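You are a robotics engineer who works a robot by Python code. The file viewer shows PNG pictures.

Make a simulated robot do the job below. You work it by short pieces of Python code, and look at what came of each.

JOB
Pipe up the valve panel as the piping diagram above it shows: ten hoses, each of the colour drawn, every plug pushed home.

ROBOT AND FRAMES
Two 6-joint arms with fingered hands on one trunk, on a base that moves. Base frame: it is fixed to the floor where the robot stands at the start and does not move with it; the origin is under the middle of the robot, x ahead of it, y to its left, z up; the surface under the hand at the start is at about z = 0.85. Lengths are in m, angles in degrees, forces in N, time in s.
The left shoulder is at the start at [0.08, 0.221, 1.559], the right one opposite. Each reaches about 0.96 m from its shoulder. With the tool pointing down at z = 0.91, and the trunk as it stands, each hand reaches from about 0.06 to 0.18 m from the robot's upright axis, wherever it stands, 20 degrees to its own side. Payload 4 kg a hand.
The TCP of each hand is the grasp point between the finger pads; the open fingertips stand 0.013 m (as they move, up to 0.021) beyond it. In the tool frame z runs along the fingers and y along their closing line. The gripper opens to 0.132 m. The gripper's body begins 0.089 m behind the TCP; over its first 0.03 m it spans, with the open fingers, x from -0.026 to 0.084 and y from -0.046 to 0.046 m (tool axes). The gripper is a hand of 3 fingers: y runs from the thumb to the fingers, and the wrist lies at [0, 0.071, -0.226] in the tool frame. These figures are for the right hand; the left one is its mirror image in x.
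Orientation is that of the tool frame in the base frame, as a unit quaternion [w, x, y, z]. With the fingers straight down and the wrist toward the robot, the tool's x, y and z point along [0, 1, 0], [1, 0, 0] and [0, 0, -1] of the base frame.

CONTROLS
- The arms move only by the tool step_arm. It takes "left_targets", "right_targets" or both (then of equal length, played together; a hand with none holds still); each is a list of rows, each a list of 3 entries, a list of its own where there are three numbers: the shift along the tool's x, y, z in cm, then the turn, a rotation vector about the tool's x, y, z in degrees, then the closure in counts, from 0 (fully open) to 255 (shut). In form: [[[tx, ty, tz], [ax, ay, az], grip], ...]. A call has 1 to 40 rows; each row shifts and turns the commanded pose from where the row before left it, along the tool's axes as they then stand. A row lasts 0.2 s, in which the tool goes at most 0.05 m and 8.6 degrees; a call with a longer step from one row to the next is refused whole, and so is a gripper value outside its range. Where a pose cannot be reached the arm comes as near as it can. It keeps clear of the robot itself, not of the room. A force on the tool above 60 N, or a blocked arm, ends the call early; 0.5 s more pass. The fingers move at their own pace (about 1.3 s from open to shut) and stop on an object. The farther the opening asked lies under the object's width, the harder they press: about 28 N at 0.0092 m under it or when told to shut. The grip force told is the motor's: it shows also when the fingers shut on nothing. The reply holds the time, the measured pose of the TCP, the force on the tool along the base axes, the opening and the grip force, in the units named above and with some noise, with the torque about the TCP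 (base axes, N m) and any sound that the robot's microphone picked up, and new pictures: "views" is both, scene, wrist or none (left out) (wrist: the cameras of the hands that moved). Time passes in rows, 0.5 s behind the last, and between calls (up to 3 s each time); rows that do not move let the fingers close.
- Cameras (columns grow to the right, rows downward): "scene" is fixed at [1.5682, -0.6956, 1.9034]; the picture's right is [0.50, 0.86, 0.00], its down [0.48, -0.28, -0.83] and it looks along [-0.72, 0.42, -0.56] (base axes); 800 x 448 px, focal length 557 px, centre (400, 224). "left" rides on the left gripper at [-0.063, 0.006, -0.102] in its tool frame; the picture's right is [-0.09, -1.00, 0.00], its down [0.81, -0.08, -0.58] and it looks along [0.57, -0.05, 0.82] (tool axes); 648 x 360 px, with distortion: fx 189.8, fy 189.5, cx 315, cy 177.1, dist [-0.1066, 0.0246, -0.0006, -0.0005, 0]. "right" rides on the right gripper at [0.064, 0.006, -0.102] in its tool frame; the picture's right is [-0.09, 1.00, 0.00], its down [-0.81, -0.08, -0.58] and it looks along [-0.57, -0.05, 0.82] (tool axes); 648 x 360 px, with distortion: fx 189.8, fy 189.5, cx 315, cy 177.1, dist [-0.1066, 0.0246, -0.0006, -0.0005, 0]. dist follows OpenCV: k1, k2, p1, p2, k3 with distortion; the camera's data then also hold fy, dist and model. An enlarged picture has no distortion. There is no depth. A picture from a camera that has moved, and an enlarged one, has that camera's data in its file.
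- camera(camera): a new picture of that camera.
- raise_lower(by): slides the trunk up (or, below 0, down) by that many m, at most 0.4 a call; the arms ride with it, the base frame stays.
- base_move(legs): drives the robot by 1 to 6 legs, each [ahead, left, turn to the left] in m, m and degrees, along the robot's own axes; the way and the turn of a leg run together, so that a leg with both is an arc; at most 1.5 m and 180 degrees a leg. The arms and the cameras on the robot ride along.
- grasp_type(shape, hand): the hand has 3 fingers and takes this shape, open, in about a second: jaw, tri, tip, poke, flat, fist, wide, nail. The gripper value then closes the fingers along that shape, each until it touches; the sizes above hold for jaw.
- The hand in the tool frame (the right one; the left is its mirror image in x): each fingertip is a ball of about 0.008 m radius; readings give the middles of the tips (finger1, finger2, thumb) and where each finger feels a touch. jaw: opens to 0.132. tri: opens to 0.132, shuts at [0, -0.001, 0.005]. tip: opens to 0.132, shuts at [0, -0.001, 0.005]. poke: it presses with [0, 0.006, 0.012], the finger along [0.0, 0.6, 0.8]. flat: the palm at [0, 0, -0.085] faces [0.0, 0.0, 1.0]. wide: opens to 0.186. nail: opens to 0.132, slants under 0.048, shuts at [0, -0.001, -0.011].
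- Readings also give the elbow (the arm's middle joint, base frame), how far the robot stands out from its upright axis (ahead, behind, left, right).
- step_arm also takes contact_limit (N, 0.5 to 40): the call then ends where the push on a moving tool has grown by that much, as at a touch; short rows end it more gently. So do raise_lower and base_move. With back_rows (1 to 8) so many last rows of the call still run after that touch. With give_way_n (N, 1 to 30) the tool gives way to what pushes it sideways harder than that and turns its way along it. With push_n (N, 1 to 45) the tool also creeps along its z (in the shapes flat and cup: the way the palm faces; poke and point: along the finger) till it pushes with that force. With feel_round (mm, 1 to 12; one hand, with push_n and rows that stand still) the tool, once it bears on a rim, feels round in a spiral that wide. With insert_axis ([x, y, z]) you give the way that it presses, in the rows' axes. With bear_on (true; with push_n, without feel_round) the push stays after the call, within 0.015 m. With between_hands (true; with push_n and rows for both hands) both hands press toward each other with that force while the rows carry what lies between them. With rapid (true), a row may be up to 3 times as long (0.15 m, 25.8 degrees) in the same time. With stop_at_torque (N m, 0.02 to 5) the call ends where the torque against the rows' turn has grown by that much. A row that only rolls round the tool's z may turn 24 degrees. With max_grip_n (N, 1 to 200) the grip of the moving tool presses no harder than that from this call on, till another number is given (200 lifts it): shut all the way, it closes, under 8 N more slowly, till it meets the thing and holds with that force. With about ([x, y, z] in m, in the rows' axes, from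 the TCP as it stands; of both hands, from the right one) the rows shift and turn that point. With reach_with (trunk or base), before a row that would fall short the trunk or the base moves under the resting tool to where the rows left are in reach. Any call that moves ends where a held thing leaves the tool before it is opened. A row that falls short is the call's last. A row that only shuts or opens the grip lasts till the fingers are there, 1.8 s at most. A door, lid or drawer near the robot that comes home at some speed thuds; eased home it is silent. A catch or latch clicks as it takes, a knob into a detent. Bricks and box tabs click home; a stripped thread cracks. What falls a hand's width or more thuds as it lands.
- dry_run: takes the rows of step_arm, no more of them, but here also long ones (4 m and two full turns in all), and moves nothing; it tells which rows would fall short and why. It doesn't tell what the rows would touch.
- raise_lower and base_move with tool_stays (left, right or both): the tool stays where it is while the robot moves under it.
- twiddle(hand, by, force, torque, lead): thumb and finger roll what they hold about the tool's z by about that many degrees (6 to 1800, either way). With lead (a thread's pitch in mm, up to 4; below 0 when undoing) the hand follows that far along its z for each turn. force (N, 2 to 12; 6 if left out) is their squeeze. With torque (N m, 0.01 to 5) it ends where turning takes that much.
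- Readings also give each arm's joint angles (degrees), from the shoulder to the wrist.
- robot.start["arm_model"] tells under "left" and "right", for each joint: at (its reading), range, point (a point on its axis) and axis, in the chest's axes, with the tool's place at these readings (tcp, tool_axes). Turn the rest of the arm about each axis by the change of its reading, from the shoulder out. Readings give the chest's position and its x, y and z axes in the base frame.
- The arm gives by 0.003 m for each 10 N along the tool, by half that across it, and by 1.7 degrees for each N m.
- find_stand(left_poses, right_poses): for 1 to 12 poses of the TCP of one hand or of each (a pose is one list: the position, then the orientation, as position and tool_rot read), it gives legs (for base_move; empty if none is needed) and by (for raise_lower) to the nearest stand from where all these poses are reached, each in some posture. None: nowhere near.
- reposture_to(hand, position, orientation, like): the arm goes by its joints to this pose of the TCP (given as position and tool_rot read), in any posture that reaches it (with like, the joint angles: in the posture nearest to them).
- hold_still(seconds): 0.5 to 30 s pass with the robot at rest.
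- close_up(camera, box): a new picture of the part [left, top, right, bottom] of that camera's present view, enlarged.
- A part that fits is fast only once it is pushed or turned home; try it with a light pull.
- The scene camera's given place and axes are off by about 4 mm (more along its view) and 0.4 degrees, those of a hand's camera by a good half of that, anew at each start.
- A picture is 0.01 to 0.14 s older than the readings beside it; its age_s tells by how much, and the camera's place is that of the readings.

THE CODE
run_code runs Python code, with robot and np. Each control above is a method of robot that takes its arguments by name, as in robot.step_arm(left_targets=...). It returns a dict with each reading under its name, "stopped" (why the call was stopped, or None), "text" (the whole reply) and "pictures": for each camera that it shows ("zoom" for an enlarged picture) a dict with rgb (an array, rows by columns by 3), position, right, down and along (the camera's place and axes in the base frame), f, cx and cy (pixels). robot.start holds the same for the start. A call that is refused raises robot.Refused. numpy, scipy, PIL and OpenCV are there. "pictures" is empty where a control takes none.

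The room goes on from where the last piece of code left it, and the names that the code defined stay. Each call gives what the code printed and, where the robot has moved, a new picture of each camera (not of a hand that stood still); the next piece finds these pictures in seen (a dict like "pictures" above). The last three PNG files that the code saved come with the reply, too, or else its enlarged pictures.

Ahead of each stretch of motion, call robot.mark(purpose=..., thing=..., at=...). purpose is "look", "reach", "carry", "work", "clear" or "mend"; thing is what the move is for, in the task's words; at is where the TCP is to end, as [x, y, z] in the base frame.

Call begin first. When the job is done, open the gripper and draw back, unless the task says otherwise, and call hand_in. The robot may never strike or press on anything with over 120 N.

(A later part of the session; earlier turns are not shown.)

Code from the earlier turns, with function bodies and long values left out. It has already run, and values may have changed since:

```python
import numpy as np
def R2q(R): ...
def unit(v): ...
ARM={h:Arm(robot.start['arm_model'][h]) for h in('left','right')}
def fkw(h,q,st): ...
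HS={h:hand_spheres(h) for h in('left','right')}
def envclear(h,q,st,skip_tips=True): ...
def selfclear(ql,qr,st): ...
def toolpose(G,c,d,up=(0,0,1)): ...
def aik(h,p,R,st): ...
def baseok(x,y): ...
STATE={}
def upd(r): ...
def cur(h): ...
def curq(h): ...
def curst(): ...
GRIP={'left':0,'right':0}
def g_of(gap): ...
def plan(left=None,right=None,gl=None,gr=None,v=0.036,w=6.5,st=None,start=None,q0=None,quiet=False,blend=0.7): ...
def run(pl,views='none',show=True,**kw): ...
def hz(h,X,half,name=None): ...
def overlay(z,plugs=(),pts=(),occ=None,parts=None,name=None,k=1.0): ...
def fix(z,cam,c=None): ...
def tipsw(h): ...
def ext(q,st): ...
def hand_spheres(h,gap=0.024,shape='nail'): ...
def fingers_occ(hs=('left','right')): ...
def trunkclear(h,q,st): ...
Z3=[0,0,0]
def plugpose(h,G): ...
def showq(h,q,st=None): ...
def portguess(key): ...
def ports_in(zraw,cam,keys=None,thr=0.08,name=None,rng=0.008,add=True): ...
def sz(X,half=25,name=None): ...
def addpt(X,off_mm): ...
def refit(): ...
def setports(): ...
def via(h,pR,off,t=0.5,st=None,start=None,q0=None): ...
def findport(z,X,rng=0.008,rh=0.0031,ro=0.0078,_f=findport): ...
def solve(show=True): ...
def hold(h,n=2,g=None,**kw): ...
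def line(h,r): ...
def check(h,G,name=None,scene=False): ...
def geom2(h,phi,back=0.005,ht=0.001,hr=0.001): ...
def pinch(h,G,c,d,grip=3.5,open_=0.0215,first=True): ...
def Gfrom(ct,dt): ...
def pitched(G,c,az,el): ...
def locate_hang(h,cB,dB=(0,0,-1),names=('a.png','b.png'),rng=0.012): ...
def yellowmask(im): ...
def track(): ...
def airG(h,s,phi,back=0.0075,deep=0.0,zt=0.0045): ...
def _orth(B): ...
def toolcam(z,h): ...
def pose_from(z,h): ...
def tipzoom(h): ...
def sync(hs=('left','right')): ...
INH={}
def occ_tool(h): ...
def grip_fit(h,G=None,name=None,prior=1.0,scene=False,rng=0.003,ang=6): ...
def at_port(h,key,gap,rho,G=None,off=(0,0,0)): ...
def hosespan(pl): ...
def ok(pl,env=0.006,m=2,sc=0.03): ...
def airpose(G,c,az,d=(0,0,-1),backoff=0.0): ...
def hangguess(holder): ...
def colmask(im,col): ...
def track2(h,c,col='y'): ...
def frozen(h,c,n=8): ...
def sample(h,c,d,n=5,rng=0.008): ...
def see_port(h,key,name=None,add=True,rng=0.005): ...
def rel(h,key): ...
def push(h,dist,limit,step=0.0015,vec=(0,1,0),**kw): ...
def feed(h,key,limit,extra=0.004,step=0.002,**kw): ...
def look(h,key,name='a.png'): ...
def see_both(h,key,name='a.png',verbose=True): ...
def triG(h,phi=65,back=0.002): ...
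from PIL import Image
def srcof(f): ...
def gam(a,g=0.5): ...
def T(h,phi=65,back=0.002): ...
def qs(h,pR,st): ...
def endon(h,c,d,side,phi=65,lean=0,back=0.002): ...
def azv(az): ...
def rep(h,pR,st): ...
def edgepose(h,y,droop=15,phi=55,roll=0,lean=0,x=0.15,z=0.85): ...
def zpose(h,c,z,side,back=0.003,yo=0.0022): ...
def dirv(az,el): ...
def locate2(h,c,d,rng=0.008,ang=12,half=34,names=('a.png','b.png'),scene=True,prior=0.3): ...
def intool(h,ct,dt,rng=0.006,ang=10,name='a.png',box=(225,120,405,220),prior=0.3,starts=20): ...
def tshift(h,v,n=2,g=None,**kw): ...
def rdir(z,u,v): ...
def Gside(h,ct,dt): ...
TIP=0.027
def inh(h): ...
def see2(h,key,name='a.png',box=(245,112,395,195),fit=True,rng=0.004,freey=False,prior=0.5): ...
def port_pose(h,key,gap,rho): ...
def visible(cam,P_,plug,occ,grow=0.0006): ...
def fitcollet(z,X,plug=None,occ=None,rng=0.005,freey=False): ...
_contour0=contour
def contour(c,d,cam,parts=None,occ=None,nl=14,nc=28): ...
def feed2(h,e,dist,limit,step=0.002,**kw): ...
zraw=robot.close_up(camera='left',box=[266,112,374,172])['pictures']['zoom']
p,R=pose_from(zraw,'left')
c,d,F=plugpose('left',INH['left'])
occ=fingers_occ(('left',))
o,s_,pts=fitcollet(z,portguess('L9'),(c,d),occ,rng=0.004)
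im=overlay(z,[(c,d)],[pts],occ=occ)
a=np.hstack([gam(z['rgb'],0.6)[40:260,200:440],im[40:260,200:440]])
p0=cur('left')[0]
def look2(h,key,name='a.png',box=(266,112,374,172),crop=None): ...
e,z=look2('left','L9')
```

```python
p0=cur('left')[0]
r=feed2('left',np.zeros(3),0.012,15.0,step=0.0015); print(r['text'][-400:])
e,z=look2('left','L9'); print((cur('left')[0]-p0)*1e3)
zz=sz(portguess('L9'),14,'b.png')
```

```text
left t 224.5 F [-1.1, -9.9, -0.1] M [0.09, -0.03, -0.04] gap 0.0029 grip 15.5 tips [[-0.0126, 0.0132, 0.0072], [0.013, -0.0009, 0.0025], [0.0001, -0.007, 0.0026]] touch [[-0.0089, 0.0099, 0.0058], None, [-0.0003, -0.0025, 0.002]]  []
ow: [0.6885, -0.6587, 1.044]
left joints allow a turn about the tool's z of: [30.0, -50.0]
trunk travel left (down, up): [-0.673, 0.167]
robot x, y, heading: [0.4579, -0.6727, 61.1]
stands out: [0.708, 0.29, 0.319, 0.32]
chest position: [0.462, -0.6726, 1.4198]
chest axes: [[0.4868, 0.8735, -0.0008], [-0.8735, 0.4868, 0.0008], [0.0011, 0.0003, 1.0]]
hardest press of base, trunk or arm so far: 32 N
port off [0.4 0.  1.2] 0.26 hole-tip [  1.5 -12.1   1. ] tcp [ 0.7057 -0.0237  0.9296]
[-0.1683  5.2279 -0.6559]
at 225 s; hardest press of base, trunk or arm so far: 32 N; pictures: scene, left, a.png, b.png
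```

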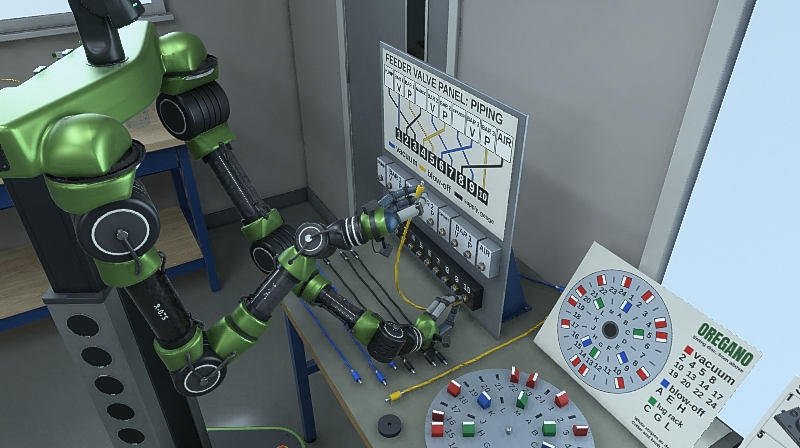

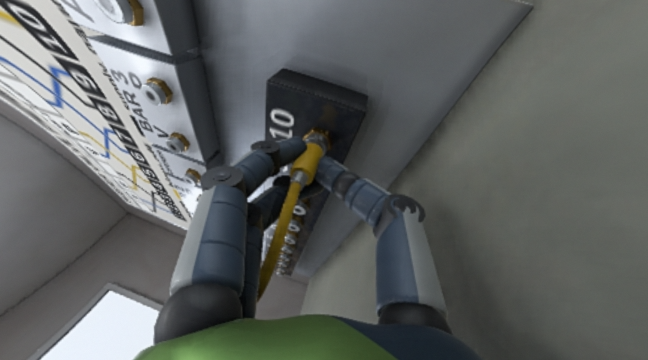

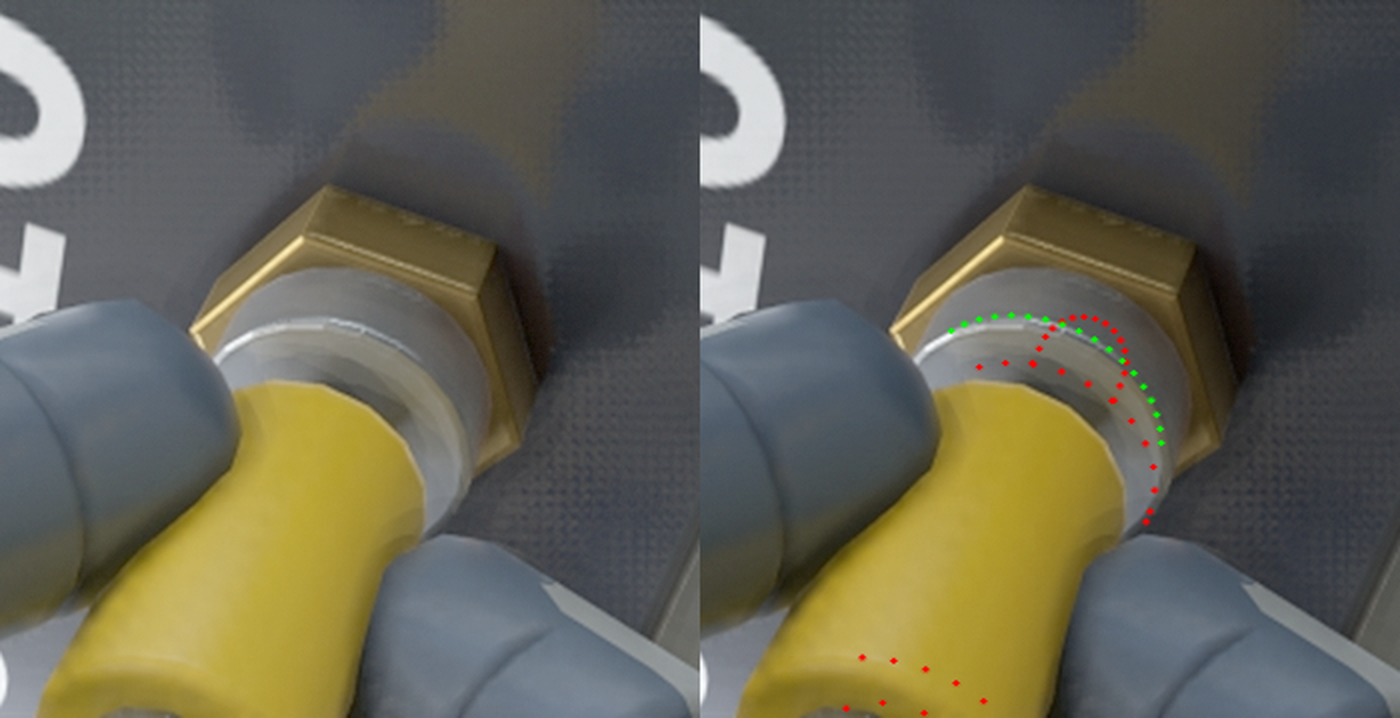

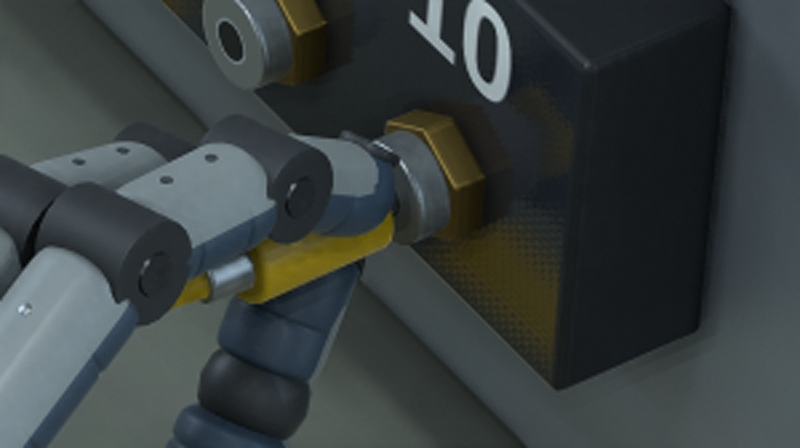

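```python
p0=cur('left')[0]
r=hold('left',2,255,max_grip_n=200); line('left',r)
r=feed2('left',np.zeros(3),0.009,14.0,step=0.0015); print([l for l in r['text'].split('\n') if 'heard' in l or 'click' in l])
e,z=look2('left','L9'); print((cur('left')[0]-p0)*1e3)
zz=sz(portguess('L9'),14,'b.png')
```

```text
left t 225.2 F [-0.86, -9.47, 0.21] M [0.08, -0.03, -0.04] gap 0.0029 grip 28.0 tips [[-0.0126, 0.0132, 0.0072], [0.0121, -0.0019, 0.0007], [0.0, -0.0046, 0.0016]] touch [[-0.0102, 0.0114, 0.0059], None, [-0.0005, -0.0025, 0.0018]]  []
left t 226.6 F [-1.4, -15.9, 0.8] M [0.13, 0.0, -0.06] gap 0.0042 grip 27.3 tips [[-0.0125, 0.0152, 0.0065], [0.0121, -0.0019, 0.0007], [0.0003, -0.0037, 0.0004]] touch [[-0.01, 0.0121, 0.0069], None, [-0.0014, -0.0015, 0.0022]]  ['heard: snap']
['heard: snap']
port off [ 1.1  0.  -0.2] 0.16 hole-tip [  2.9 -19.8   1.8] tcp [ 0.7049 -0.0159  0.9275]
[-0.8564  7.745  -2.1599]
at 227 s; hardest press of base, trunk or arm so far: 32 N; pictures: scene, left, a.png, b.png
```

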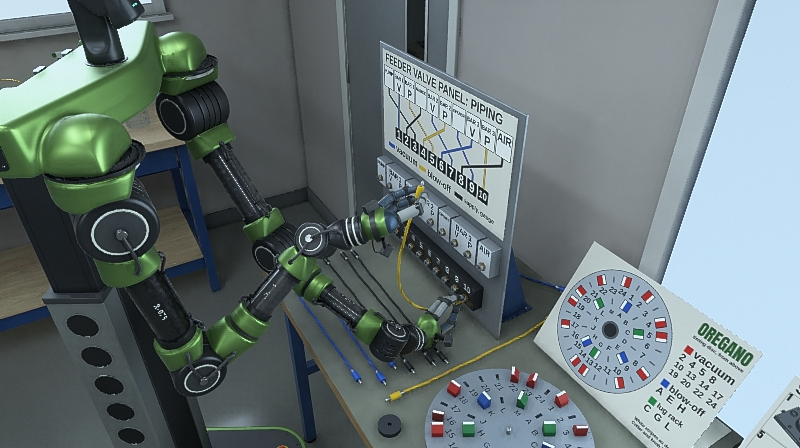

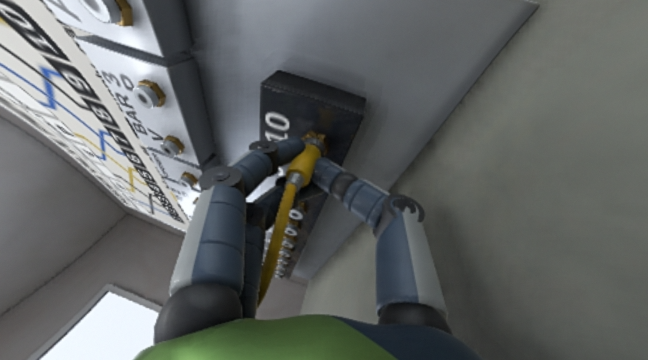

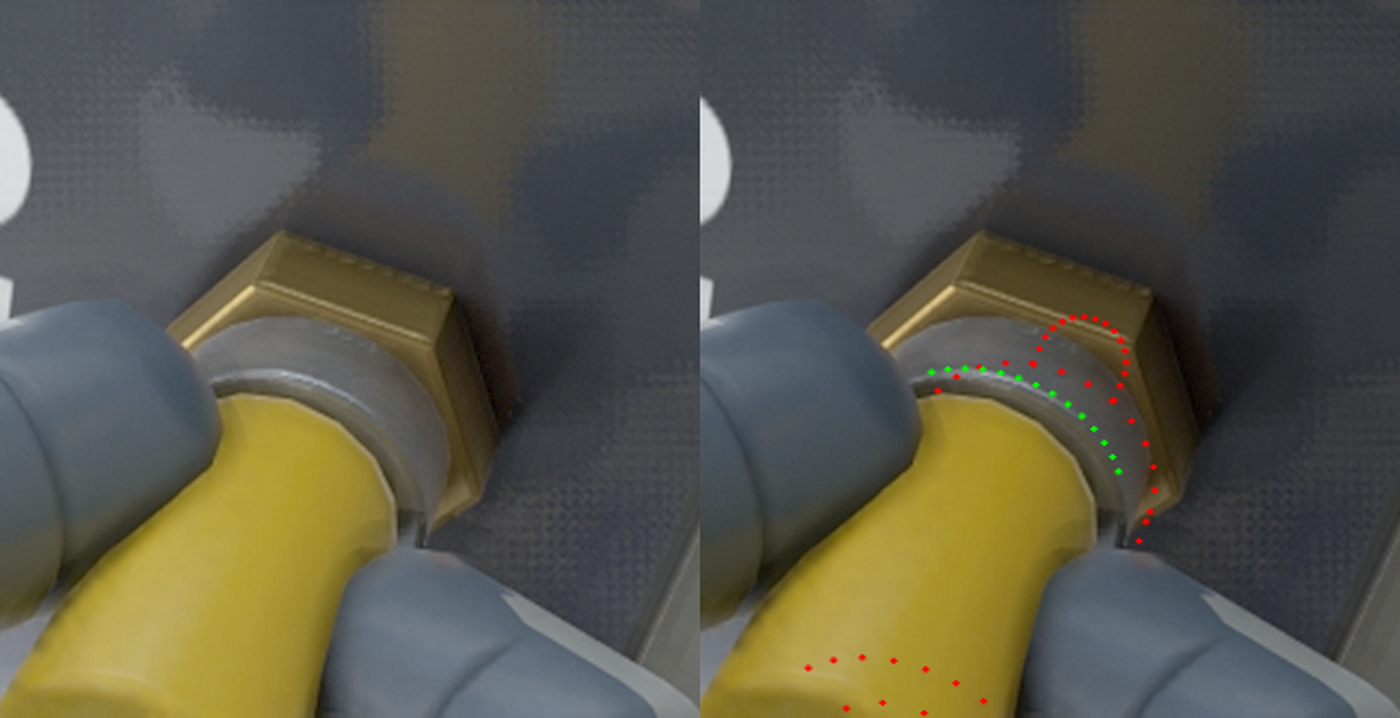

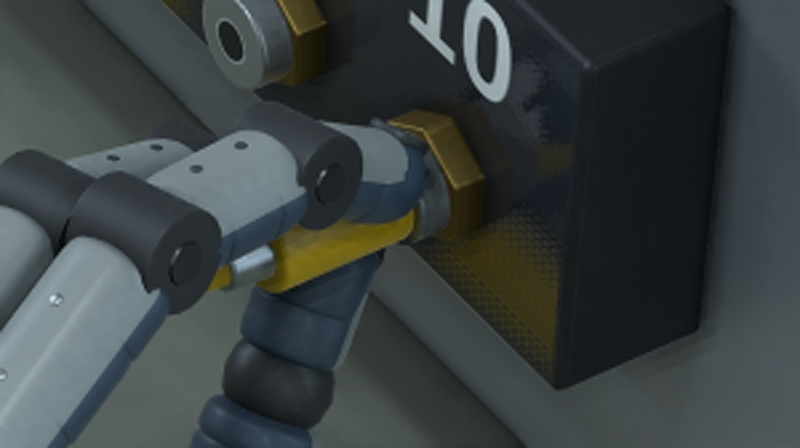

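```python
robot.mark(purpose='clear',thing='yellow hose plug in port 10',at=(cur('left')[0]+[0,-0.15,0.05]).tolist())
p,R=cur('left')
r=upd(robot.step_arm(left_targets=[[(R.T@np.array([0,-0.45,0])).tolist(),Z3,255]]*2+[[Z3,Z3,255]]*2)); line('left',r)
r=hold('left',1,g_of(0.03)); line('left',r); sync()
zz=sz(portguess('L9'),14,'b.png')
HS['left']=hand_spheres('left',0.03,'jaw')
grip_fit('right',name='a.png')
st=curst()
for rho in(-60,-40,-20,0,20): print(rho,rep('right',at_port('right','U8',0.0,rho),st),'|',rep('right',at_port('right','U8',0.035,rho),st))
```

```text
left t 227.5 F [-0.09, -3.57, -0.14] M [0.07, 0.05, -0.05] gap 0.0043 grip 28.8 tips [[-0.0125, 0.0152, 0.0065], [0.0121, -0.0019, 0.0007], [-0.0002, -0.0053, 0.0002]] touch [[-0.01, 0.0107, 0.0062], None, [0.0001, -0.001, 0.0013]]  []
left t 228.9 F [0.08, -0.85, 0.02] M [0.02, 0.0, 0.03] gap 0.0295 grip 0.0 tips [[-0.0123, 0.023, 0.005], [0.0123, 0.0225, 0.0042], [0.0003, -0.0241, 0.0043]] touch None  []
right in hand [-10.5   1.2   7.1] pitch 28.7 yaw -14.6 score 0.78
-60 [-14, 35, 77, 19, -83, -91] m32/J4 env 0.020 U8 tr 0.25 | [-13, 29, 86, 20, -87, -90] m28/J4 env 0.053 U9 tr 0.23
-40 [-20, 35, 83, -1, -85, -93] m29/J4 env 0.019 U9 tr 0.24 | [-19, 30, 92, 0, -89, -94] m25/J4 env 0.053 U9 tr 0.22
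-20 [-27, 34, 86, -21, -85, -97] m29/J4 env 0.020 U8 tr 0.23 | [-27, 30, 95, -21, -89, -98] m26/J4 env 0.053 U9 tr 0.21
0 [-34, 34, 85, -42, -82, -100] m32/J4 env 0.020 U8 tr 0.21 | [-34, 29, 93, -42, -85, -102] m29/J4 env 0.055 U8 tr 0.19
20 [-40, 33, 80, -62, -78, -100] m36/J4 env 0.020 U8 tr 0.19 | [-41, 28, 89, -62, -80, -103] m34/J4 env 0.055 U8 tr 0.17
at 229 s; hardest press of base, trunk or arm so far: 32 N; pictures: scene, left, b.png, a.png
```

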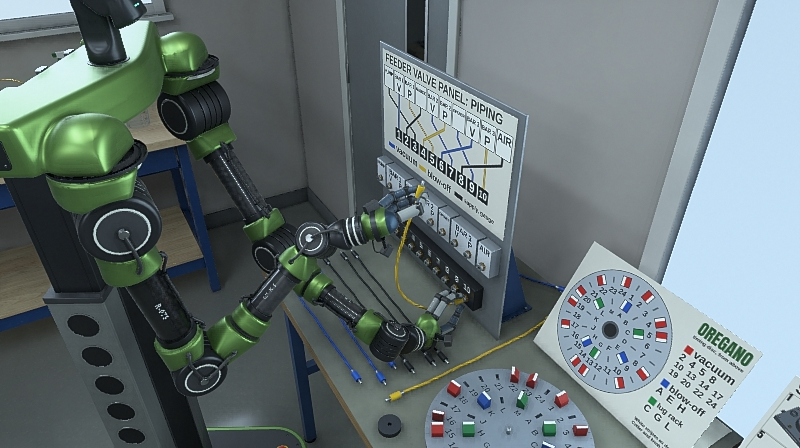

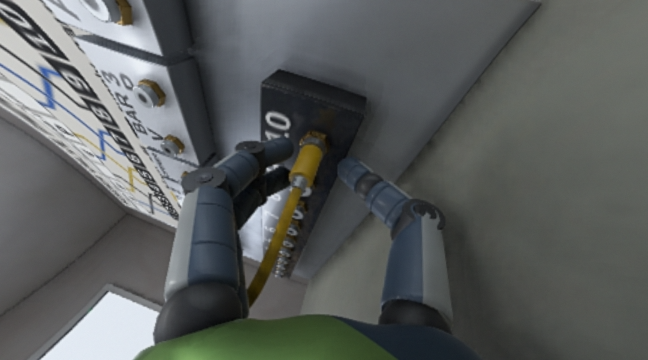

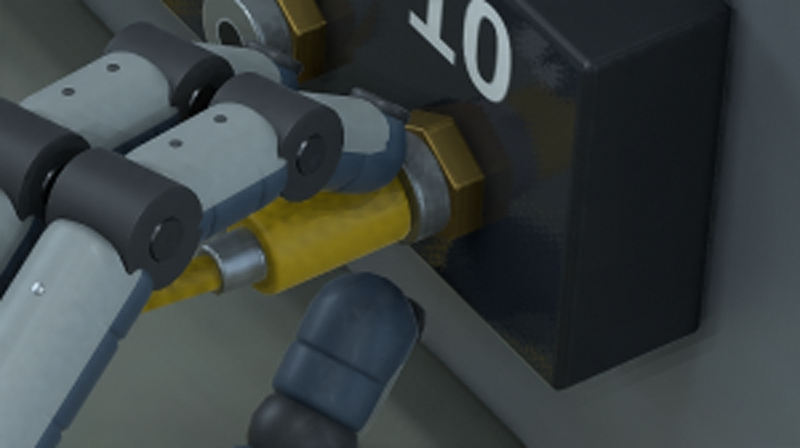

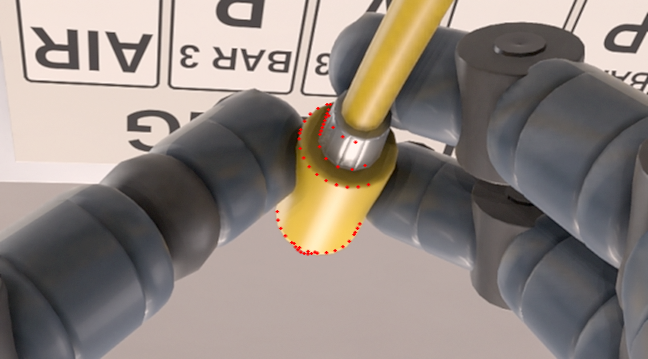

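```python
GLend=Gside('left',(-0.0038,0.0037,0.0038),unit((-0.205,-0.255,0.945)))
# right hand, table pinch between thumb and the finger away from the camera, plug square to the tool
def tableG(h,back=0.007,ht=0.0028,R2=0.0145):
    sg=1 if h=='right' else -1; gy=np.sqrt((2*R2)**2-0.012**2)/2
    T_=np.array([0,-gy-0.0005,0.0038]); F_=np.array([-0.012*sg,gy-0.0005,0.0048]); u=unit(F_-T_)
    d=np.array([-sg,0,0.]); d=unit(d-u*(d@u)); up=np.cross(d,u); up*=-np.sign(up[2])
    c=(T_+F_)/2+back*d-ht*up; F=np.stack([d,np.cross(up,d),up],1)
    return F.T,-F.T@c
GT=tableG('right'); print(-GT[0].T@GT[1],GT[0])
HS['left']=hand_spheres('left',0.01,'jaw'); HS['right']=hand_spheres('right',0.01,'jaw')
def hangpose(c,az,h='left',tx=21,ty=10):
    """plug hanging straight down at c; the hand's body lies away from az; tx, ty: tilt about tool y, x"""
    sg=1 if h=='right' else -1; dt=unit([sg*np.tan(np.radians(tx)),-np.tan(np.radians(ty)),1])
    return toolpose(Gside(h,(sg*0.0038,0.0030,0.0050),dt),c,(0,0,-1),-azv(az))
def best_of(h,cands,st):
    b=(-999,None,None)
    for tag,pR in cands:
        s=aik(h,pR[0],pR[1],st)
        if not s: continue
        q=s[0]; m=ARM[h].margin(q).copy(); m[2]=min(147-q[2],q[2]-20); sc=min(m.min(),abs(q[4])-8,25)
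        if sc>b[0]:
            sc=min(sc,trunkclear(h,q,st)*500)
            if sc>b[0]: b=(sc,tag,q)
    return b
def cyc(st,pb,lo,up,H,zs=(1.40,1.45,1.50,1.55),verbose=False):
    ph={'pick':[('right',[(0,toolpose(GT,pb,(1,0,0)))])],
        'hang':[('right',[((az,el),pitched(GT,(*H,1.36),az,el)[:2]) for az in(80,100,120) for el in(60,80)]),('left',[(az,hangpose((*H,0.877),az)) for az in(80,95,110)])],
        'low':[('left',[(rho,at_port('left',lo,0.01,rho,GLend)) for rho in(-80,)]),('right',[((az,el),pitched(GT,(portguess(lo)[0]+0.02,-0.14,1.28),az,el)[:2]) for az in(80,100,120) for el in(45,60)])],
        'up':[('right',[(rho,at_port('right',up,0.01,rho,GT)) for rho in(-45,-30,-15,0)])]}
    out={}
    for k,its in ph.items():
        out[k]=[]
        for z in zs:
            bs=[best_of(h,c,(*st,z)) for h,c in its]; out[k].append(min(b[0] for b in bs))
            if verbose: print(k,z,[(round(b[0]),b[1],None if b[2] is None else np.round(b[2]).astype(int).tolist()) for b in bs])
    return out
res_=[]
for x in(0.40,0.46,0.52,0.58):
  for y in(-0.60,-0.66,-0.72):
    if not baseok(x,y): continue
    for hd in(60,75,90):
        o=cyc((x,y,hd),(0.738,-0.236,0.8575),'L0','U1',(0.48,-0.236)); A_=np.array(list(o.values()))
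        res_.append((round(A_.max(1).min()),round(A_.min(0).max()),x,y,hd,A_.round().astype(int).tolist()))
for o in sorted(res_,key=lambda o:-o[0]-o[1]*0.5)[:10]: print(o)
```

```text
[-0.0124 -0.0035  0.007 ] [[-0.9105 -0.4133 -0.0157]
 [-0.4135  0.9098  0.0345]
 [-0.      0.0379 -0.9993]]
(11, 6, 0.4, -0.66, 60, [[-16, -8, 1, 11], [1, 8, 14, 16], [8, 8, 12, 22], [24, 25, 21, 6]])
(11, 6, 0.4, -0.72, 75, [[-16, -8, 0, 11], [7, 13, 17, 21], [25, 24, 20, 19], [24, 25, 21, 6]])
(9, -2, 0.46, -0.66, 60, [[-19, -11, -2, 9], [7, 14, 14, 16], [-6, -3, 2, 11], [24, 18, 4, -999]])
(5, 5, 0.4, -0.66, 75, [[-19, -12, -4, 5], [2, 7, 10, 14], [20, 22, 25, 24], [14, 21, 25, 25]])
(8, -2, 0.46, -0.72, 75, [[-19, -11, -2, 8], [10, 17, 24, 21], [21, 16, 12, 14], [24, 18, 4, -999]])
(3, 3, 0.4, -0.66, 90, [[-20, -13, -5, 3], [-1, 0, 3, 8], [17, 18, 21, 17], [7, 13, 21, 25]])
(5, -3, 0.4, -0.72, 90, [[-18, -11, -3, 5], [5, 5, 8, 13], [24, 23, 20, -999], [14, 20, 25, 25]])
(2, 2, 0.46, -0.66, 75, [[-23, -15, -7, 2], [6, 13, 15, 14], [14, 16, 15, 16], [18, 24, 25, 25]])
(1, 1, 0.52, -0.72, 90, [[-24, -17, -8, 1], [15, 20, 18, 16], [17, 10, 6, 8], [21, 25, 25, 19]])
(0, 0, 0.46, -0.66, 90, [[-24, -16, -9, 0], [8, 9, 12, 12], [19, 20, 16, 17], [10, 16, 23, 25]])
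at 229 s; hardest press of base, trunk or arm so far: 32 N; pictures: none, as the robot has not moved
```

```python
SN=(0.41,-0.71,74,1.55)
_=cyc(SN[:3],(0.738,-0.236,0.8575),'L0','U1',(0.48,-0.236),zs=(1.55,),verbose=True)
pw=hangpose((0.42,-0.27,1.09),90); qW=aik('left',*pw,SN)[0]; print(qW.round())
pW,RW=showq('left',qW.round(),curst())
HS['left']=hand_spheres('left',0.03,'jaw')
p,R=cur('left'); INH['right']=Gfrom(np.array([-0.011,0.0011,0.0078]),unit([-0.853,-0.248,0.46]))
tg=at_port('right','U8',0.035,-25)
pl=plan(left=[(p+[0.008,-0.06,0.006],R,'l'),(p+[0.0,-0.11,0.04],R,'l'),(pW,RW,'j')],v=0.04,w=7.5)
pl2=plan(right=[(tg[0],tg[1],'j')],q0={'left':pl['q']['left']},v=0.03)
pl3=plan(left=[(p+[0.008,-0.06,0.006],R,'l'),(p+[0.0,-0.11,0.04],R,'l'),(pW,RW,'j')],right=[(tg[0],tg[1],'j')],v=0.04,w=7.5)
for a,b in zip(pl3['poses']['left'][::2],pl3['poses']['right'][::2]): print(a[0].round(3),b[0].round(3))
```

```text
pick 1.55 [(9, 0, [-10, 26, 46, -19, -106, -30])]
hang 1.55 [(20, (80, 80), [-64, 3, 126, -96, -88, -64]), (25, 80, [-31, -1, 85, -36, -88, -45])]
low 1.55 [(20, -80, [-8, 8, 45, -103, -28, 131]), (25, (100, 60), [-61, 18, 105, -70, -79, -74])]
up 1.55 [(9, -45, [-34, 54, 29, 5, -66, -92])]
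[ -30.   -5.  126.  -42. -122.  -62.]
left [ -30.   -5.  126.  -42. -122.  -62.] tcp [ 0.571 -0.247  0.969] x [0.23 0.91 0.36] z [ 0.26  0.3  -0.92] wrist [ 0.579 -0.335  1.188] elbow [ 0.31 -0.5   1.04] (np.float64(0.11598731825061302), 7, 'table') 0.051
left 24 rows {'margin': (-6.9, 23, 'J4'), 'env': (0.009, 0, 21, 'table'), 'trunk': 0.051, 'jump': 9} end [ -30.   -5.  126.  -42. -122.  -62.]
arm-arm (0.014, 20)
right 14 rows {'margin': (20.3, 0, 'J2'), 'env': (0.046, 10, 0, 'U8'), 'trunk': 0.074, 'jump': 5} end [-25.  30.  94. -16. -90. -98.]
arm-arm (0.016, 1)
left 24 rows {'margin': (-6.9, 23, 'J4'), 'env': (0.009, 0, 21, 'table'), 'trunk': 0.051, 'jump': 9} end [ -30.   -5.  126.  -42. -122.  -62.]
right 24 rows {'margin': (20.1, 0, 'J2'), 'env': (0.046, 18, 0, 'U8'), 'trunk': 0.073, 'jump': 3} end [-25.  30.  94. -16. -90. -98.]
arm-arm (0.003, 16)
[ 0.705 -0.027  0.928] [ 0.714 -0.14   1.288]
[ 0.709 -0.091  0.944] [ 0.726 -0.121  1.266]
[ 0.701 -0.123  0.974] [ 0.737 -0.101  1.24 ]
[ 0.693 -0.114  0.985] [ 0.744 -0.085  1.213]
[ 0.685 -0.109  0.99 ] [ 0.748 -0.072  1.188]
[ 0.675 -0.109  0.988] [ 0.749 -0.062  1.164]
[ 0.663 -0.116  0.983] [ 0.747 -0.056  1.142]
[ 0.649 -0.129  0.976] [ 0.743 -0.053  1.122]
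[ 0.633 -0.149  0.969] [ 0.737 -0.052  1.105]
[ 0.615 -0.177  0.965] [ 0.73  -0.055  1.092]
[ 0.594 -0.21   0.964] [ 0.721 -0.059  1.082]
[ 0.574 -0.242  0.968] [ 0.713 -0.065  1.075]
at 229 s; hardest press of base, trunk or arm so far: 32 N; pictures: none, as the robot has not moved
```

```python
for q in([-15,-5,95,-50,-70,20],[-10,-10,100,-45,-75,0],[-15,-12,105,-50,-80,20],[-20,-10,100,-45,-80,-10]): showq('left',q,curst())
pW,RW=fkw('left',np.array([-14,-10,100,-48,-78,15.]),curst())[:2]
tg=at_port('right','U8',0.035,-25)
pl3=plan(left=[(p+[0.006,-0.06,0.008],R,'l'),(p+[-0.01,-0.13,0.04],R,'l'),(pW,RW,'j')],right=[(tg[0],tg[1],'j')],v=0.04,w=7.5)
for a,b in zip(pl3['poses']['left'][::2],pl3['poses']['right'][::2]): print(a[0].round(3),b[0].round(3))
```

```text
left [-15, -5, 95, -50, -70, 20] tcp [ 0.544 -0.03   0.917] x [-0.72  0.25  0.64] z [ 0.19  0.97 -0.16] wrist [ 0.547 -0.249  1.006] elbow [ 0.31 -0.49  1.04] (np.float64(0.023828157418728273), 0, 'L5') 0.054
left [-10, -10, 100, -45, -75, 0] tcp [ 0.492 -0.059  0.875] x [-0.55  0.45  0.71] z [ 0.2   0.89 -0.41] wrist [ 0.504 -0.255  1.007] elbow [ 0.29 -0.52  1.05] (np.float64(0.002626802809606709), 15, 'table') 0.039
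left [-15, -12, 105, -50, -80, 20] tcp [ 0.481 -0.069  0.928] x [-0.73  0.19  0.66] z [ 0.06  0.98 -0.21] wrist [ 0.516 -0.281  1.026] elbow [ 0.28 -0.53  1.05] (np.float64(0.042196092088247386), 26, 'table') 0.039
left [-20, -10, 100, -45, -80, -10] tcp [ 0.554 -0.112  0.855] x [-0.31  0.62  0.72] z [ 0.33  0.78 -0.53] wrist [ 0.543 -0.293  1.007] elbow [ 0.28 -0.52  1.05] (np.float64(-0.010500744008218422), 15, 'table') 0.043
left 15 rows {'margin': (35.3, 5, 'J4'), 'env': (0.009, 0, 21, 'table'), 'trunk': 0.041, 'jump': 10} end [-14. -10. 100. -48. -78.  15.]
right 15 rows {'margin': (20.4, 0, 'J2'), 'env': (0.046, 11, 0, 'U8'), 'trunk': 0.074, 'jump': 5} end [-25.  30.  94. -16. -90. -98.]
arm-arm (0.061, 4)
[ 0.705 -0.027  0.929] [ 0.715 -0.138  1.286]
[ 0.706 -0.091  0.942] [ 0.734 -0.107  1.248]
[ 0.687 -0.136  0.964] [ 0.746 -0.079  1.203]
[ 0.649 -0.104  0.953] [ 0.749 -0.062  1.162]
[ 0.607 -0.078  0.938] [ 0.744 -0.053  1.126]
[ 0.562 -0.062  0.921] [ 0.734 -0.053  1.099]
[ 0.516 -0.06   0.903] [ 0.72 -0.06  1.08]
[ 0.493 -0.063  0.894] [ 0.712 -0.066  1.075]
at 229 s; hardest press of base, trunk or arm so far: 32 N; pictures: none, as the robot has not moved
```

```python
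for c_ in((0.47,-0.15,0.97),(0.45,-0.12,0.97)):
  for el in(-25,-35):
    print(c_,el,rep('left',zpose('left',c_,dirv(75,el),(1,-0.5,-0.5)),curst()))
pW,RW=zpose('left',(0.47,-0.14,0.97),dirv(75,-28),(1,-0.5,-0.5))
pl3=plan(left=[(p+[0.006,-0.06,0.008],R,'l'),(p+[-0.01,-0.13,0.035],R,'l'),(pW,RW,'l')],right=[(tg[0],tg[1],'j')],v=0.04,w=7.5); ok(pl3)
robot.mark(purpose='carry',thing='yellow hose plug to BAR 3 P',at=at_port('right','U8',0,-25)[0].tolist())
r=run(pl3); sync()
grip_fit('right',name='a.png',prior=0.3)
zr=robot.close_up(camera='right',box=[245,140,395,223])['pictures']['zoom']; Image.fromarray(zr['rgb']).save('a.png')
zz=sz(portguess('U8')+[0,-0.03,0],22,'b.png')
```

```text
(0.47, -0.15, 0.97) -25 [-13, -25, 131, -27, -89, 7] m16/J2 env 0.091 table tr 0.05
(0.47, -0.15, 0.97) -35 [-10, -19, 132, -23, -102, -1] m12/J4 env 0.098 table tr 0.04
(0.45, -0.12, 0.97) -25 [-4, -23, 130, -25, -86, -1] m17/J2 env 0.091 table tr 0.03
(0.45, -0.12, 0.97) -35 [-2, -17, 130, -21, -100, -8] m14/J4 env 0.098 table tr 0.02
left 14 rows {'margin': (16.4, 13, 'J2'), 'env': (0.009, 0, 21, 'table'), 'trunk': 0.04, 'jump': 13} end [-10. -22. 131. -25. -92.   2.]
right 14 rows {'margin': (20.4, 0, 'J2'), 'env': (0.046, 10, 0, 'U8'), 'trunk': 0.074, 'jump': 5} end [-25.  30.  94. -16. -90. -98.]
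arm-arm (0.036, 6)
left [0.5158, -0.1334, 0.9676] F [38.8, 18.7, -12.6] M [-0.55, 1.19, -0.05] gap 0.0523 grip 0.2 q [-16.9, -17.4, 0.0, 126.2, -28.0, -93.3, 7.9]
right [0.7182, -0.0626, 1.0802] F [-0.7, 0.0, 0.0] M [-0.03, -0.04, -0.06] gap 0.0096 grip 10.1 q [-26.1, 27.3, 0.0, 98.7, -19.2, -87.9, -94.7]
t 232.0 stopped stopped in row 14 (left hand): the force on the tool passed its limit at 63 N (the readings are from after the stop); the commanded pose is now the measured one st [ 0.465 -0.671 60.769  1.42 ] ['right_touch: [[0.0064, 0.009, 0.0014], [-0.011, 0.0081, 0.0032], [-0.0023, -0.0038, 0.0032]]', 'hardest press of base, trunk or arm so far: 32 N', 'stops so far: 1, the hardest at 63 N', 'stopped in row 14 (left hand): the force on the tool passed its limit at 63 N (the readings are from after the stop); the commanded pose is now the measured one']
right in hand [-10.1   1.9   6.4] pitch 29.3 yaw -17.7 score 0.84
at 233 s; hardest force stop 63 N; hardest press of base, trunk or arm so far: 32 N; pictures: scene, right, left, a.png, b.png
```

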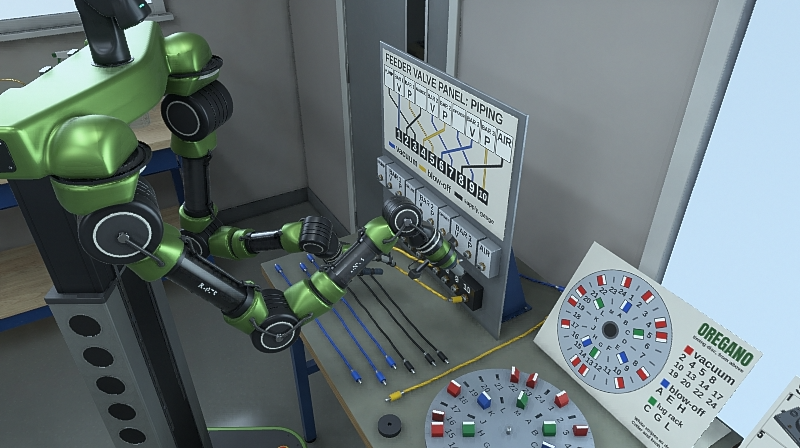

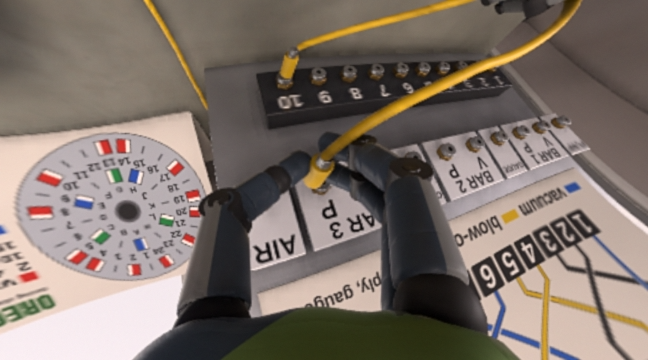

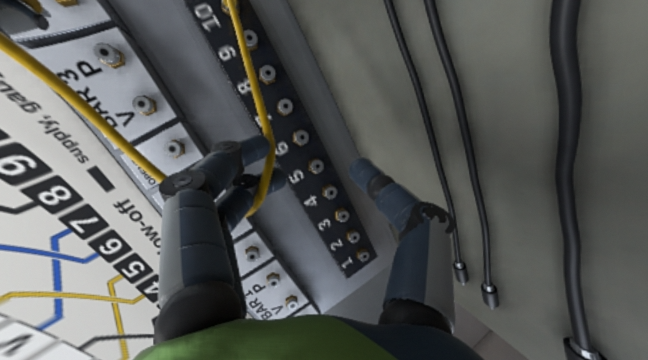

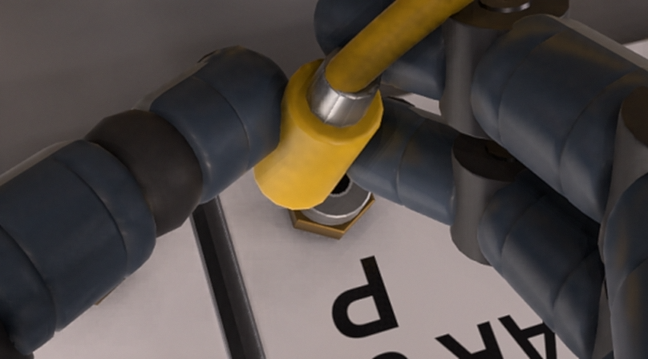

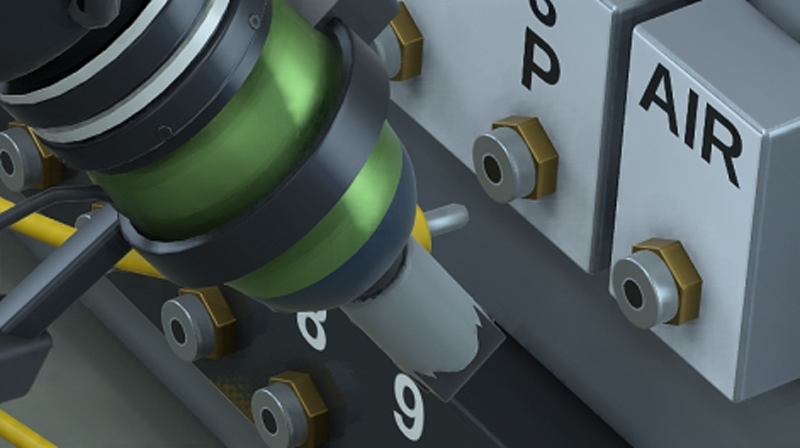

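```python
print(STATE['left_fingertips'],STATE.get('left_touch'))
z0=robot.close_up(camera='left',box=[160,110,340,230])['pictures']['zoom']; Image.fromarray(gam(z0['rgb'],0.6)).save('a.png')
p,R=cur('left'); v=np.array([0.045,0.008,-0.008])
robot.mark(purpose='mend',thing='yellow hose caught on the left fingers',at=(p+v).tolist())
r=tshift('left',R.T@v,4); line('left',r); sync()
z0=robot.close_up(camera='left',box=[160,110,340,230])['pictures']['zoom']; Image.fromarray(gam(z0['rgb'],0.6)).save('b.png')
z1=hz('right',cur('left')[0],40); z2=sz(portguess('L9')+[0,-0.02,0],16)
Image.fromarray(np.vstack([gam(z1['rgb'],0.7),gam(z2['rgb'],0.7)[45:404,76:724]])).save('c.png')
```

```text
[[-0.0121, 0.0433, 0.0063], [0.0115, 0.0307, 0.0047], [-0.0004, -0.0327, 0.0049]] [[-0.01, 0.0107, 0.0062], None, [0.0001, -0.001, 0.0013]]
left t 234.7 F [1.1, 0.2, -0.7] M [0.01, -0.03, -0.03] gap 0.028 grip 0.1 tips [[-0.0117, 0.0225, 0.0062], [0.0124, 0.0219, 0.0057], [-0.0002, -0.0227, 0.0042]] touch None  []
at 235 s; hardest press of base, trunk or arm so far: 32 N; pictures: scene, right, left, a.png, b.png, c.png
```

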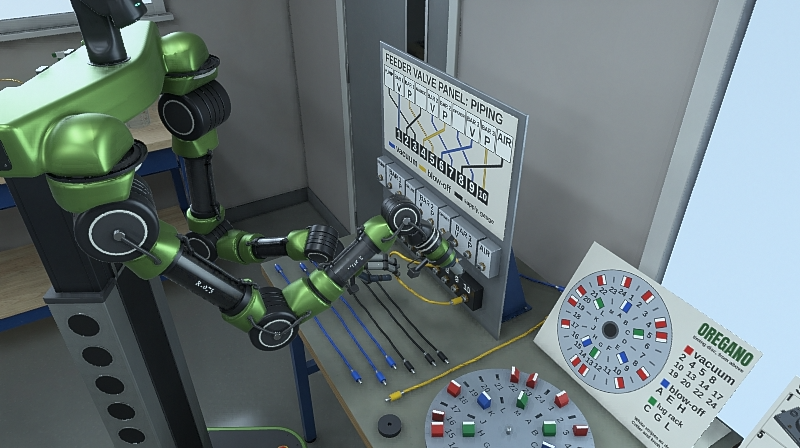

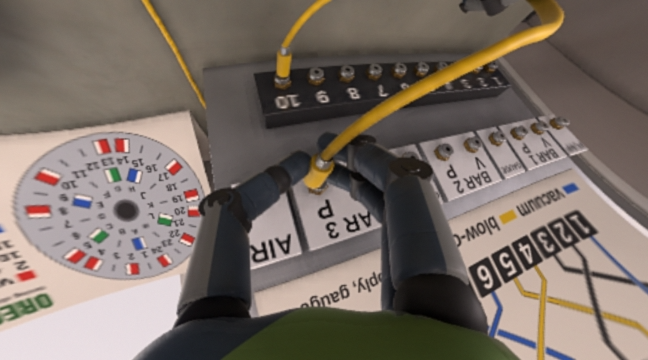

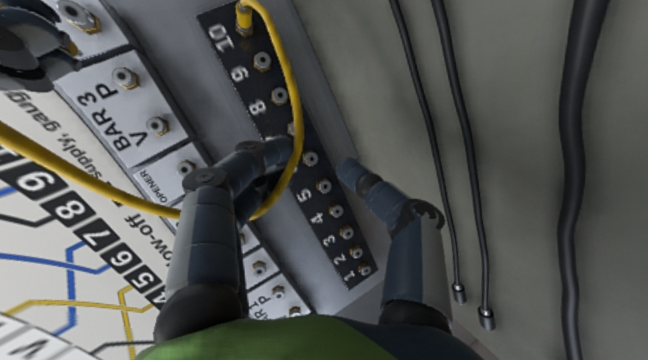

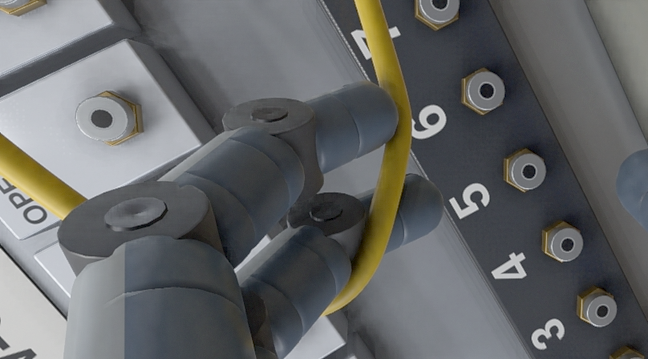

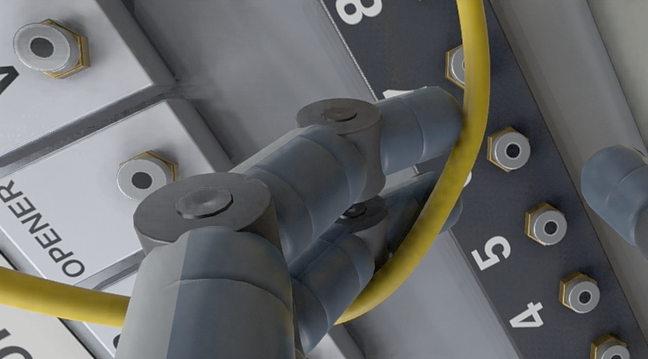

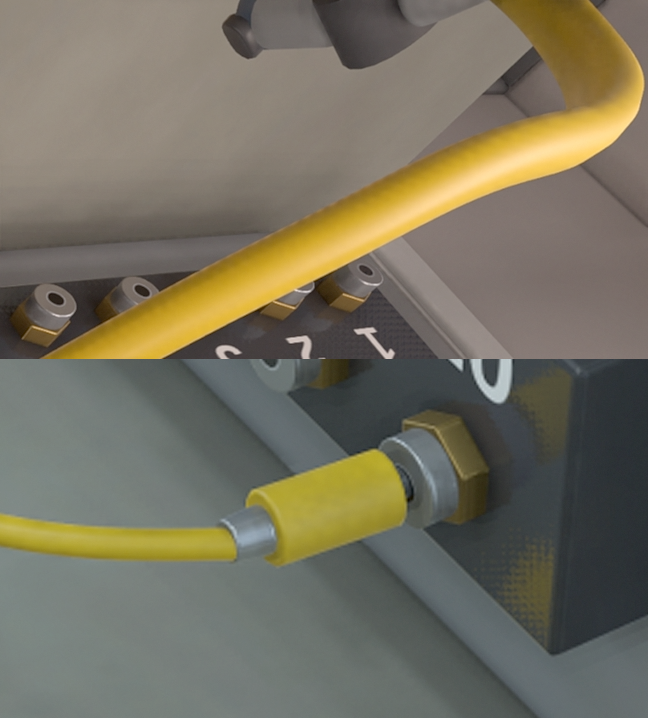

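```python
z=sz((0.64,-0.12,1.03),62); Image.fromarray(gam(z['rgb'],0.7)).resize((1400,784),Image.LANCZOS).save('a.png')
z=robot.close_up(camera='left',box=[0,0,330,230])['pictures']['zoom']; Image.fromarray(gam(z['rgb'],0.7)).save('b.png')
print(cur('left')[0],cur('right')[0],curst())
```

```text
[ 0.5524 -0.128   0.9617] [ 0.7208 -0.0594  1.0798] (np.float64(0.4584091652524704), np.float64(-0.6739700343471632), np.float64(60.68438304332286), np.float64(1.4194))
at 235 s; hardest press of base, trunk or arm so far: 32 N; pictures: a.png, b.png
```

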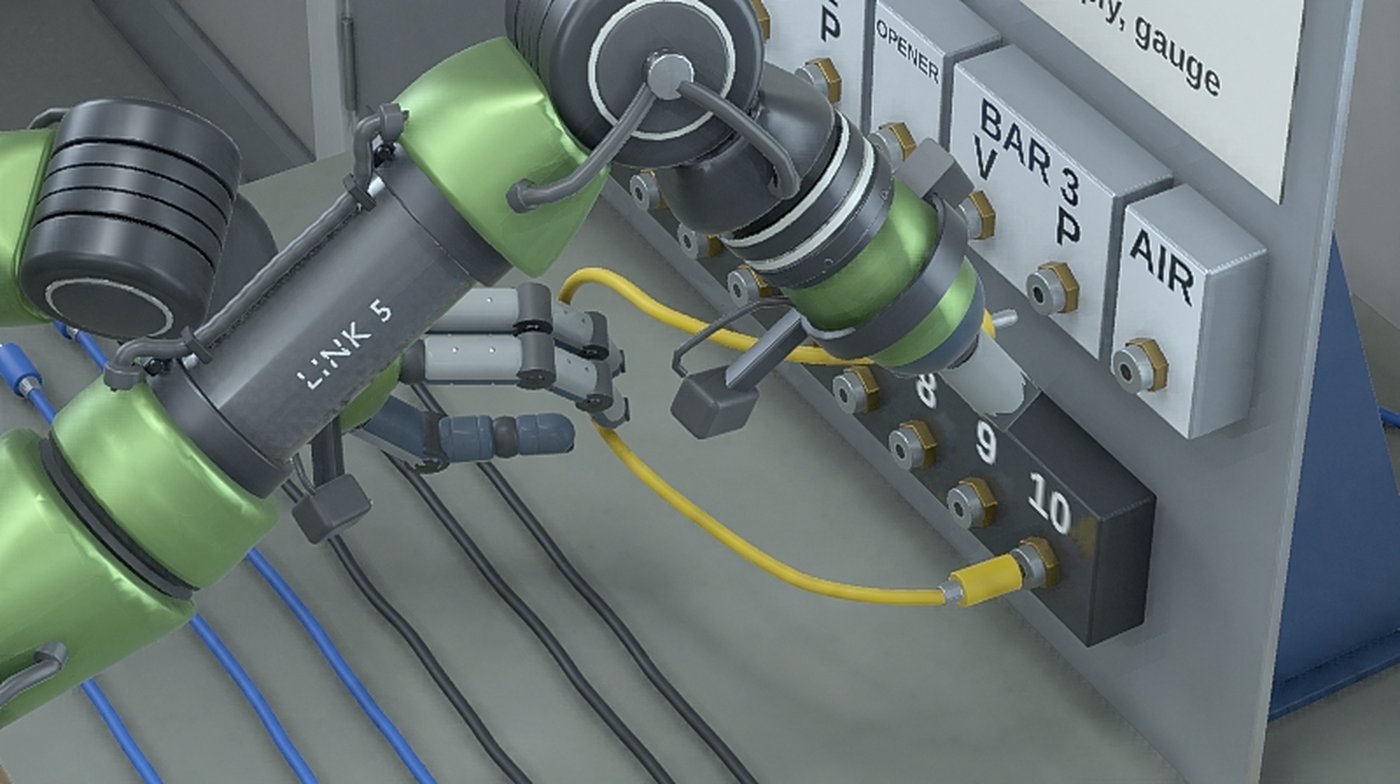

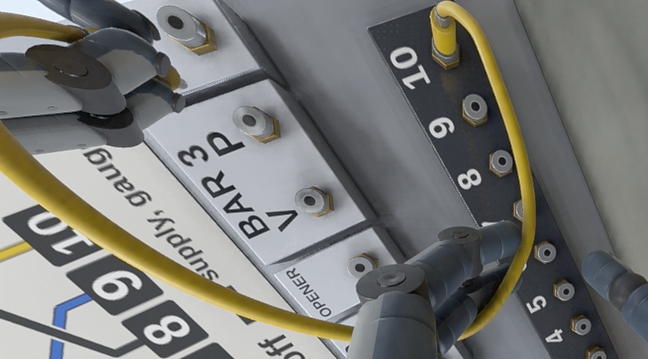

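```python
p,R=cur('left'); HS['left']=hand_spheres('left',0.11,'jaw')
pl=plan(left=[(p+[0.03,-0.005,0.0],R,'l')],v=0.01); print(envclear('left',pl['q']['left'],curst()))
r=run(plan(left=[(p+[0.03,-0.005,0.0],R,'l')],gl=g_of(0.115),v=0.01,quiet=True),contact_limit=6,show=False); line('left',r)
sync(); p,R=cur('left')
pl=plan(left=[(p+[0.0,-0.07,0.01],R,'l')],v=0.008); ok(pl)
r=run(pl,contact_limit=5,show=False); line('left',r); sync()
z=sz((0.64,-0.12,1.03),62); Image.fromarray(gam(z['rgb'],0.7)).save('a.png')
```

```text
left 6 rows {'margin': (19.4, 5, 'J4'), 'env': (0.048, 5, 17, 'table'), 'trunk': 0.044, 'jump': 1} end [-25.  -9. 117. -30. -96.  17.]
arm-arm (0.067, 5)
(np.float64(0.04777527561420515), 17, 'table')
left t 236.7 F [0.4, -0.9, 0.7] M [0.03, -0.02, 0.03] gap 0.1152 grip 0.0 tips [[-0.0123, 0.0651, 0.0052], [0.011, 0.0638, 0.0052], [0.0, -0.0665, 0.0055]] touch None  []
left 11 rows {'margin': (12.6, 10, 'J4'), 'env': (0.05, 0, 17, 'table'), 'trunk': 0.046, 'jump': 1} end [ -37.  -14.  124.  -32. -102.   26.]
arm-arm (0.051, 10)
left t 241.8 F [0.4, 0.9, -0.9] M [-0.01, -0.01, -0.03] gap 0.1158 grip 0.1 tips [[-0.0123, 0.0651, 0.0052], [0.0126, 0.0659, 0.0064], [0.0, -0.0665, 0.0055]] touch None  []
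at 242 s; hardest press of base, trunk or arm so far: 32 N; pictures: scene, left, a.png
```

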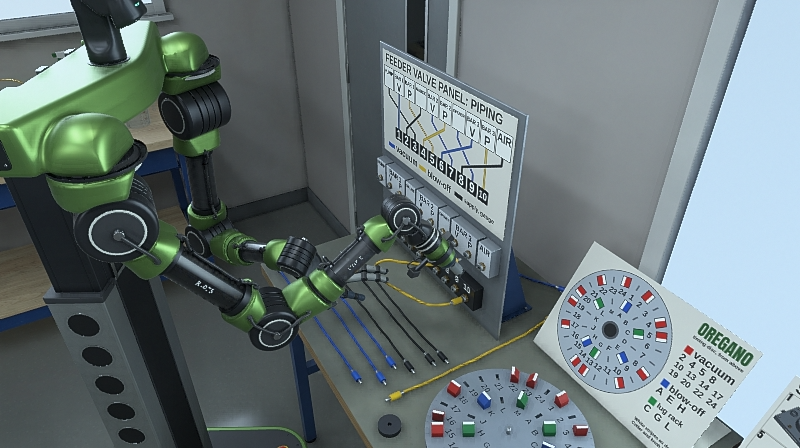

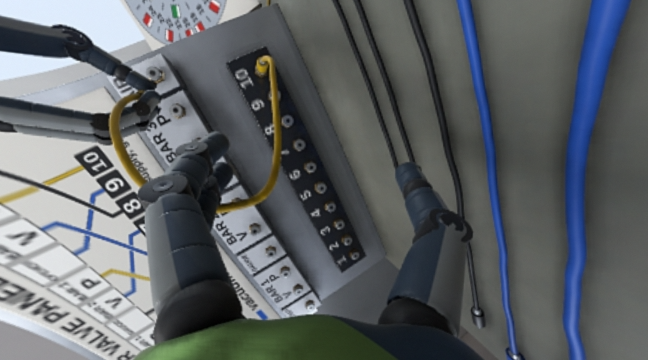

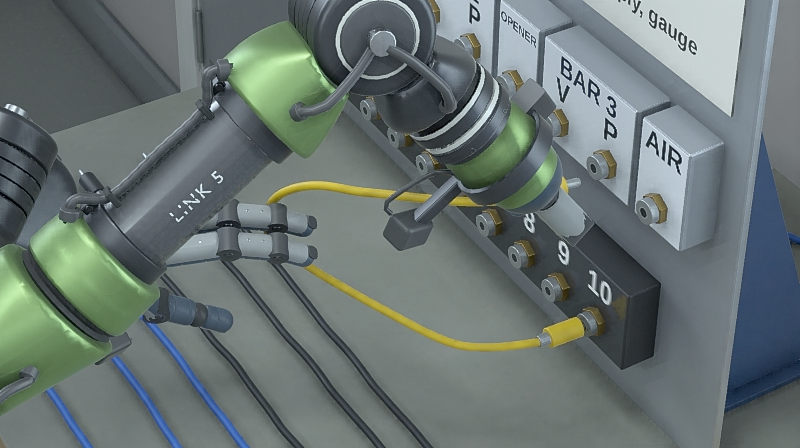

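```python
t=tipsw('left'); print(t)
z=sz(t[1],18); z2=robot.close_up(camera='left',box=[150,140,300,223])['pictures']['zoom']
Image.fromarray(np.vstack([gam(z['rgb'],0.7)[45:404,76:724],gam(z2['rgb'],0.6)])).save('a.png')
p,R=cur('left'); print(R.round(2))
for v in([0.02,-0.04,0.0],[0.02,-0.04,-0.02],[0.01,-0.05,-0.02]): print(rep('left',(p+v,R),curst()), selfclear(aik('left',p+v,R,curst())[0],curq('right'),curst()))
```

```text
[[ 0.6265 -0.1878  1.0176]
 [ 0.6065 -0.1764  1.0272]
 [ 0.5497 -0.2163  0.9138]]
[[-0.83  0.51  0.24]
 [ 0.41  0.26  0.88]
 [ 0.38  0.82 -0.42]]
[-46, -13, 122, -33, -107, 34] m8/J4 env 0.057 table tr 0.06 0.018606950797476915
[-46, -14, 119, -33, -104, 36] m10/J4 env 0.037 table tr 0.07 0.018582801642387445
[-47, -15, 121, -33, -105, 37] m10/J4 env 0.037 table tr 0.07 0.02187568474119518
at 242 s; hardest press of base, trunk or arm so far: 32 N; pictures: a.png
```

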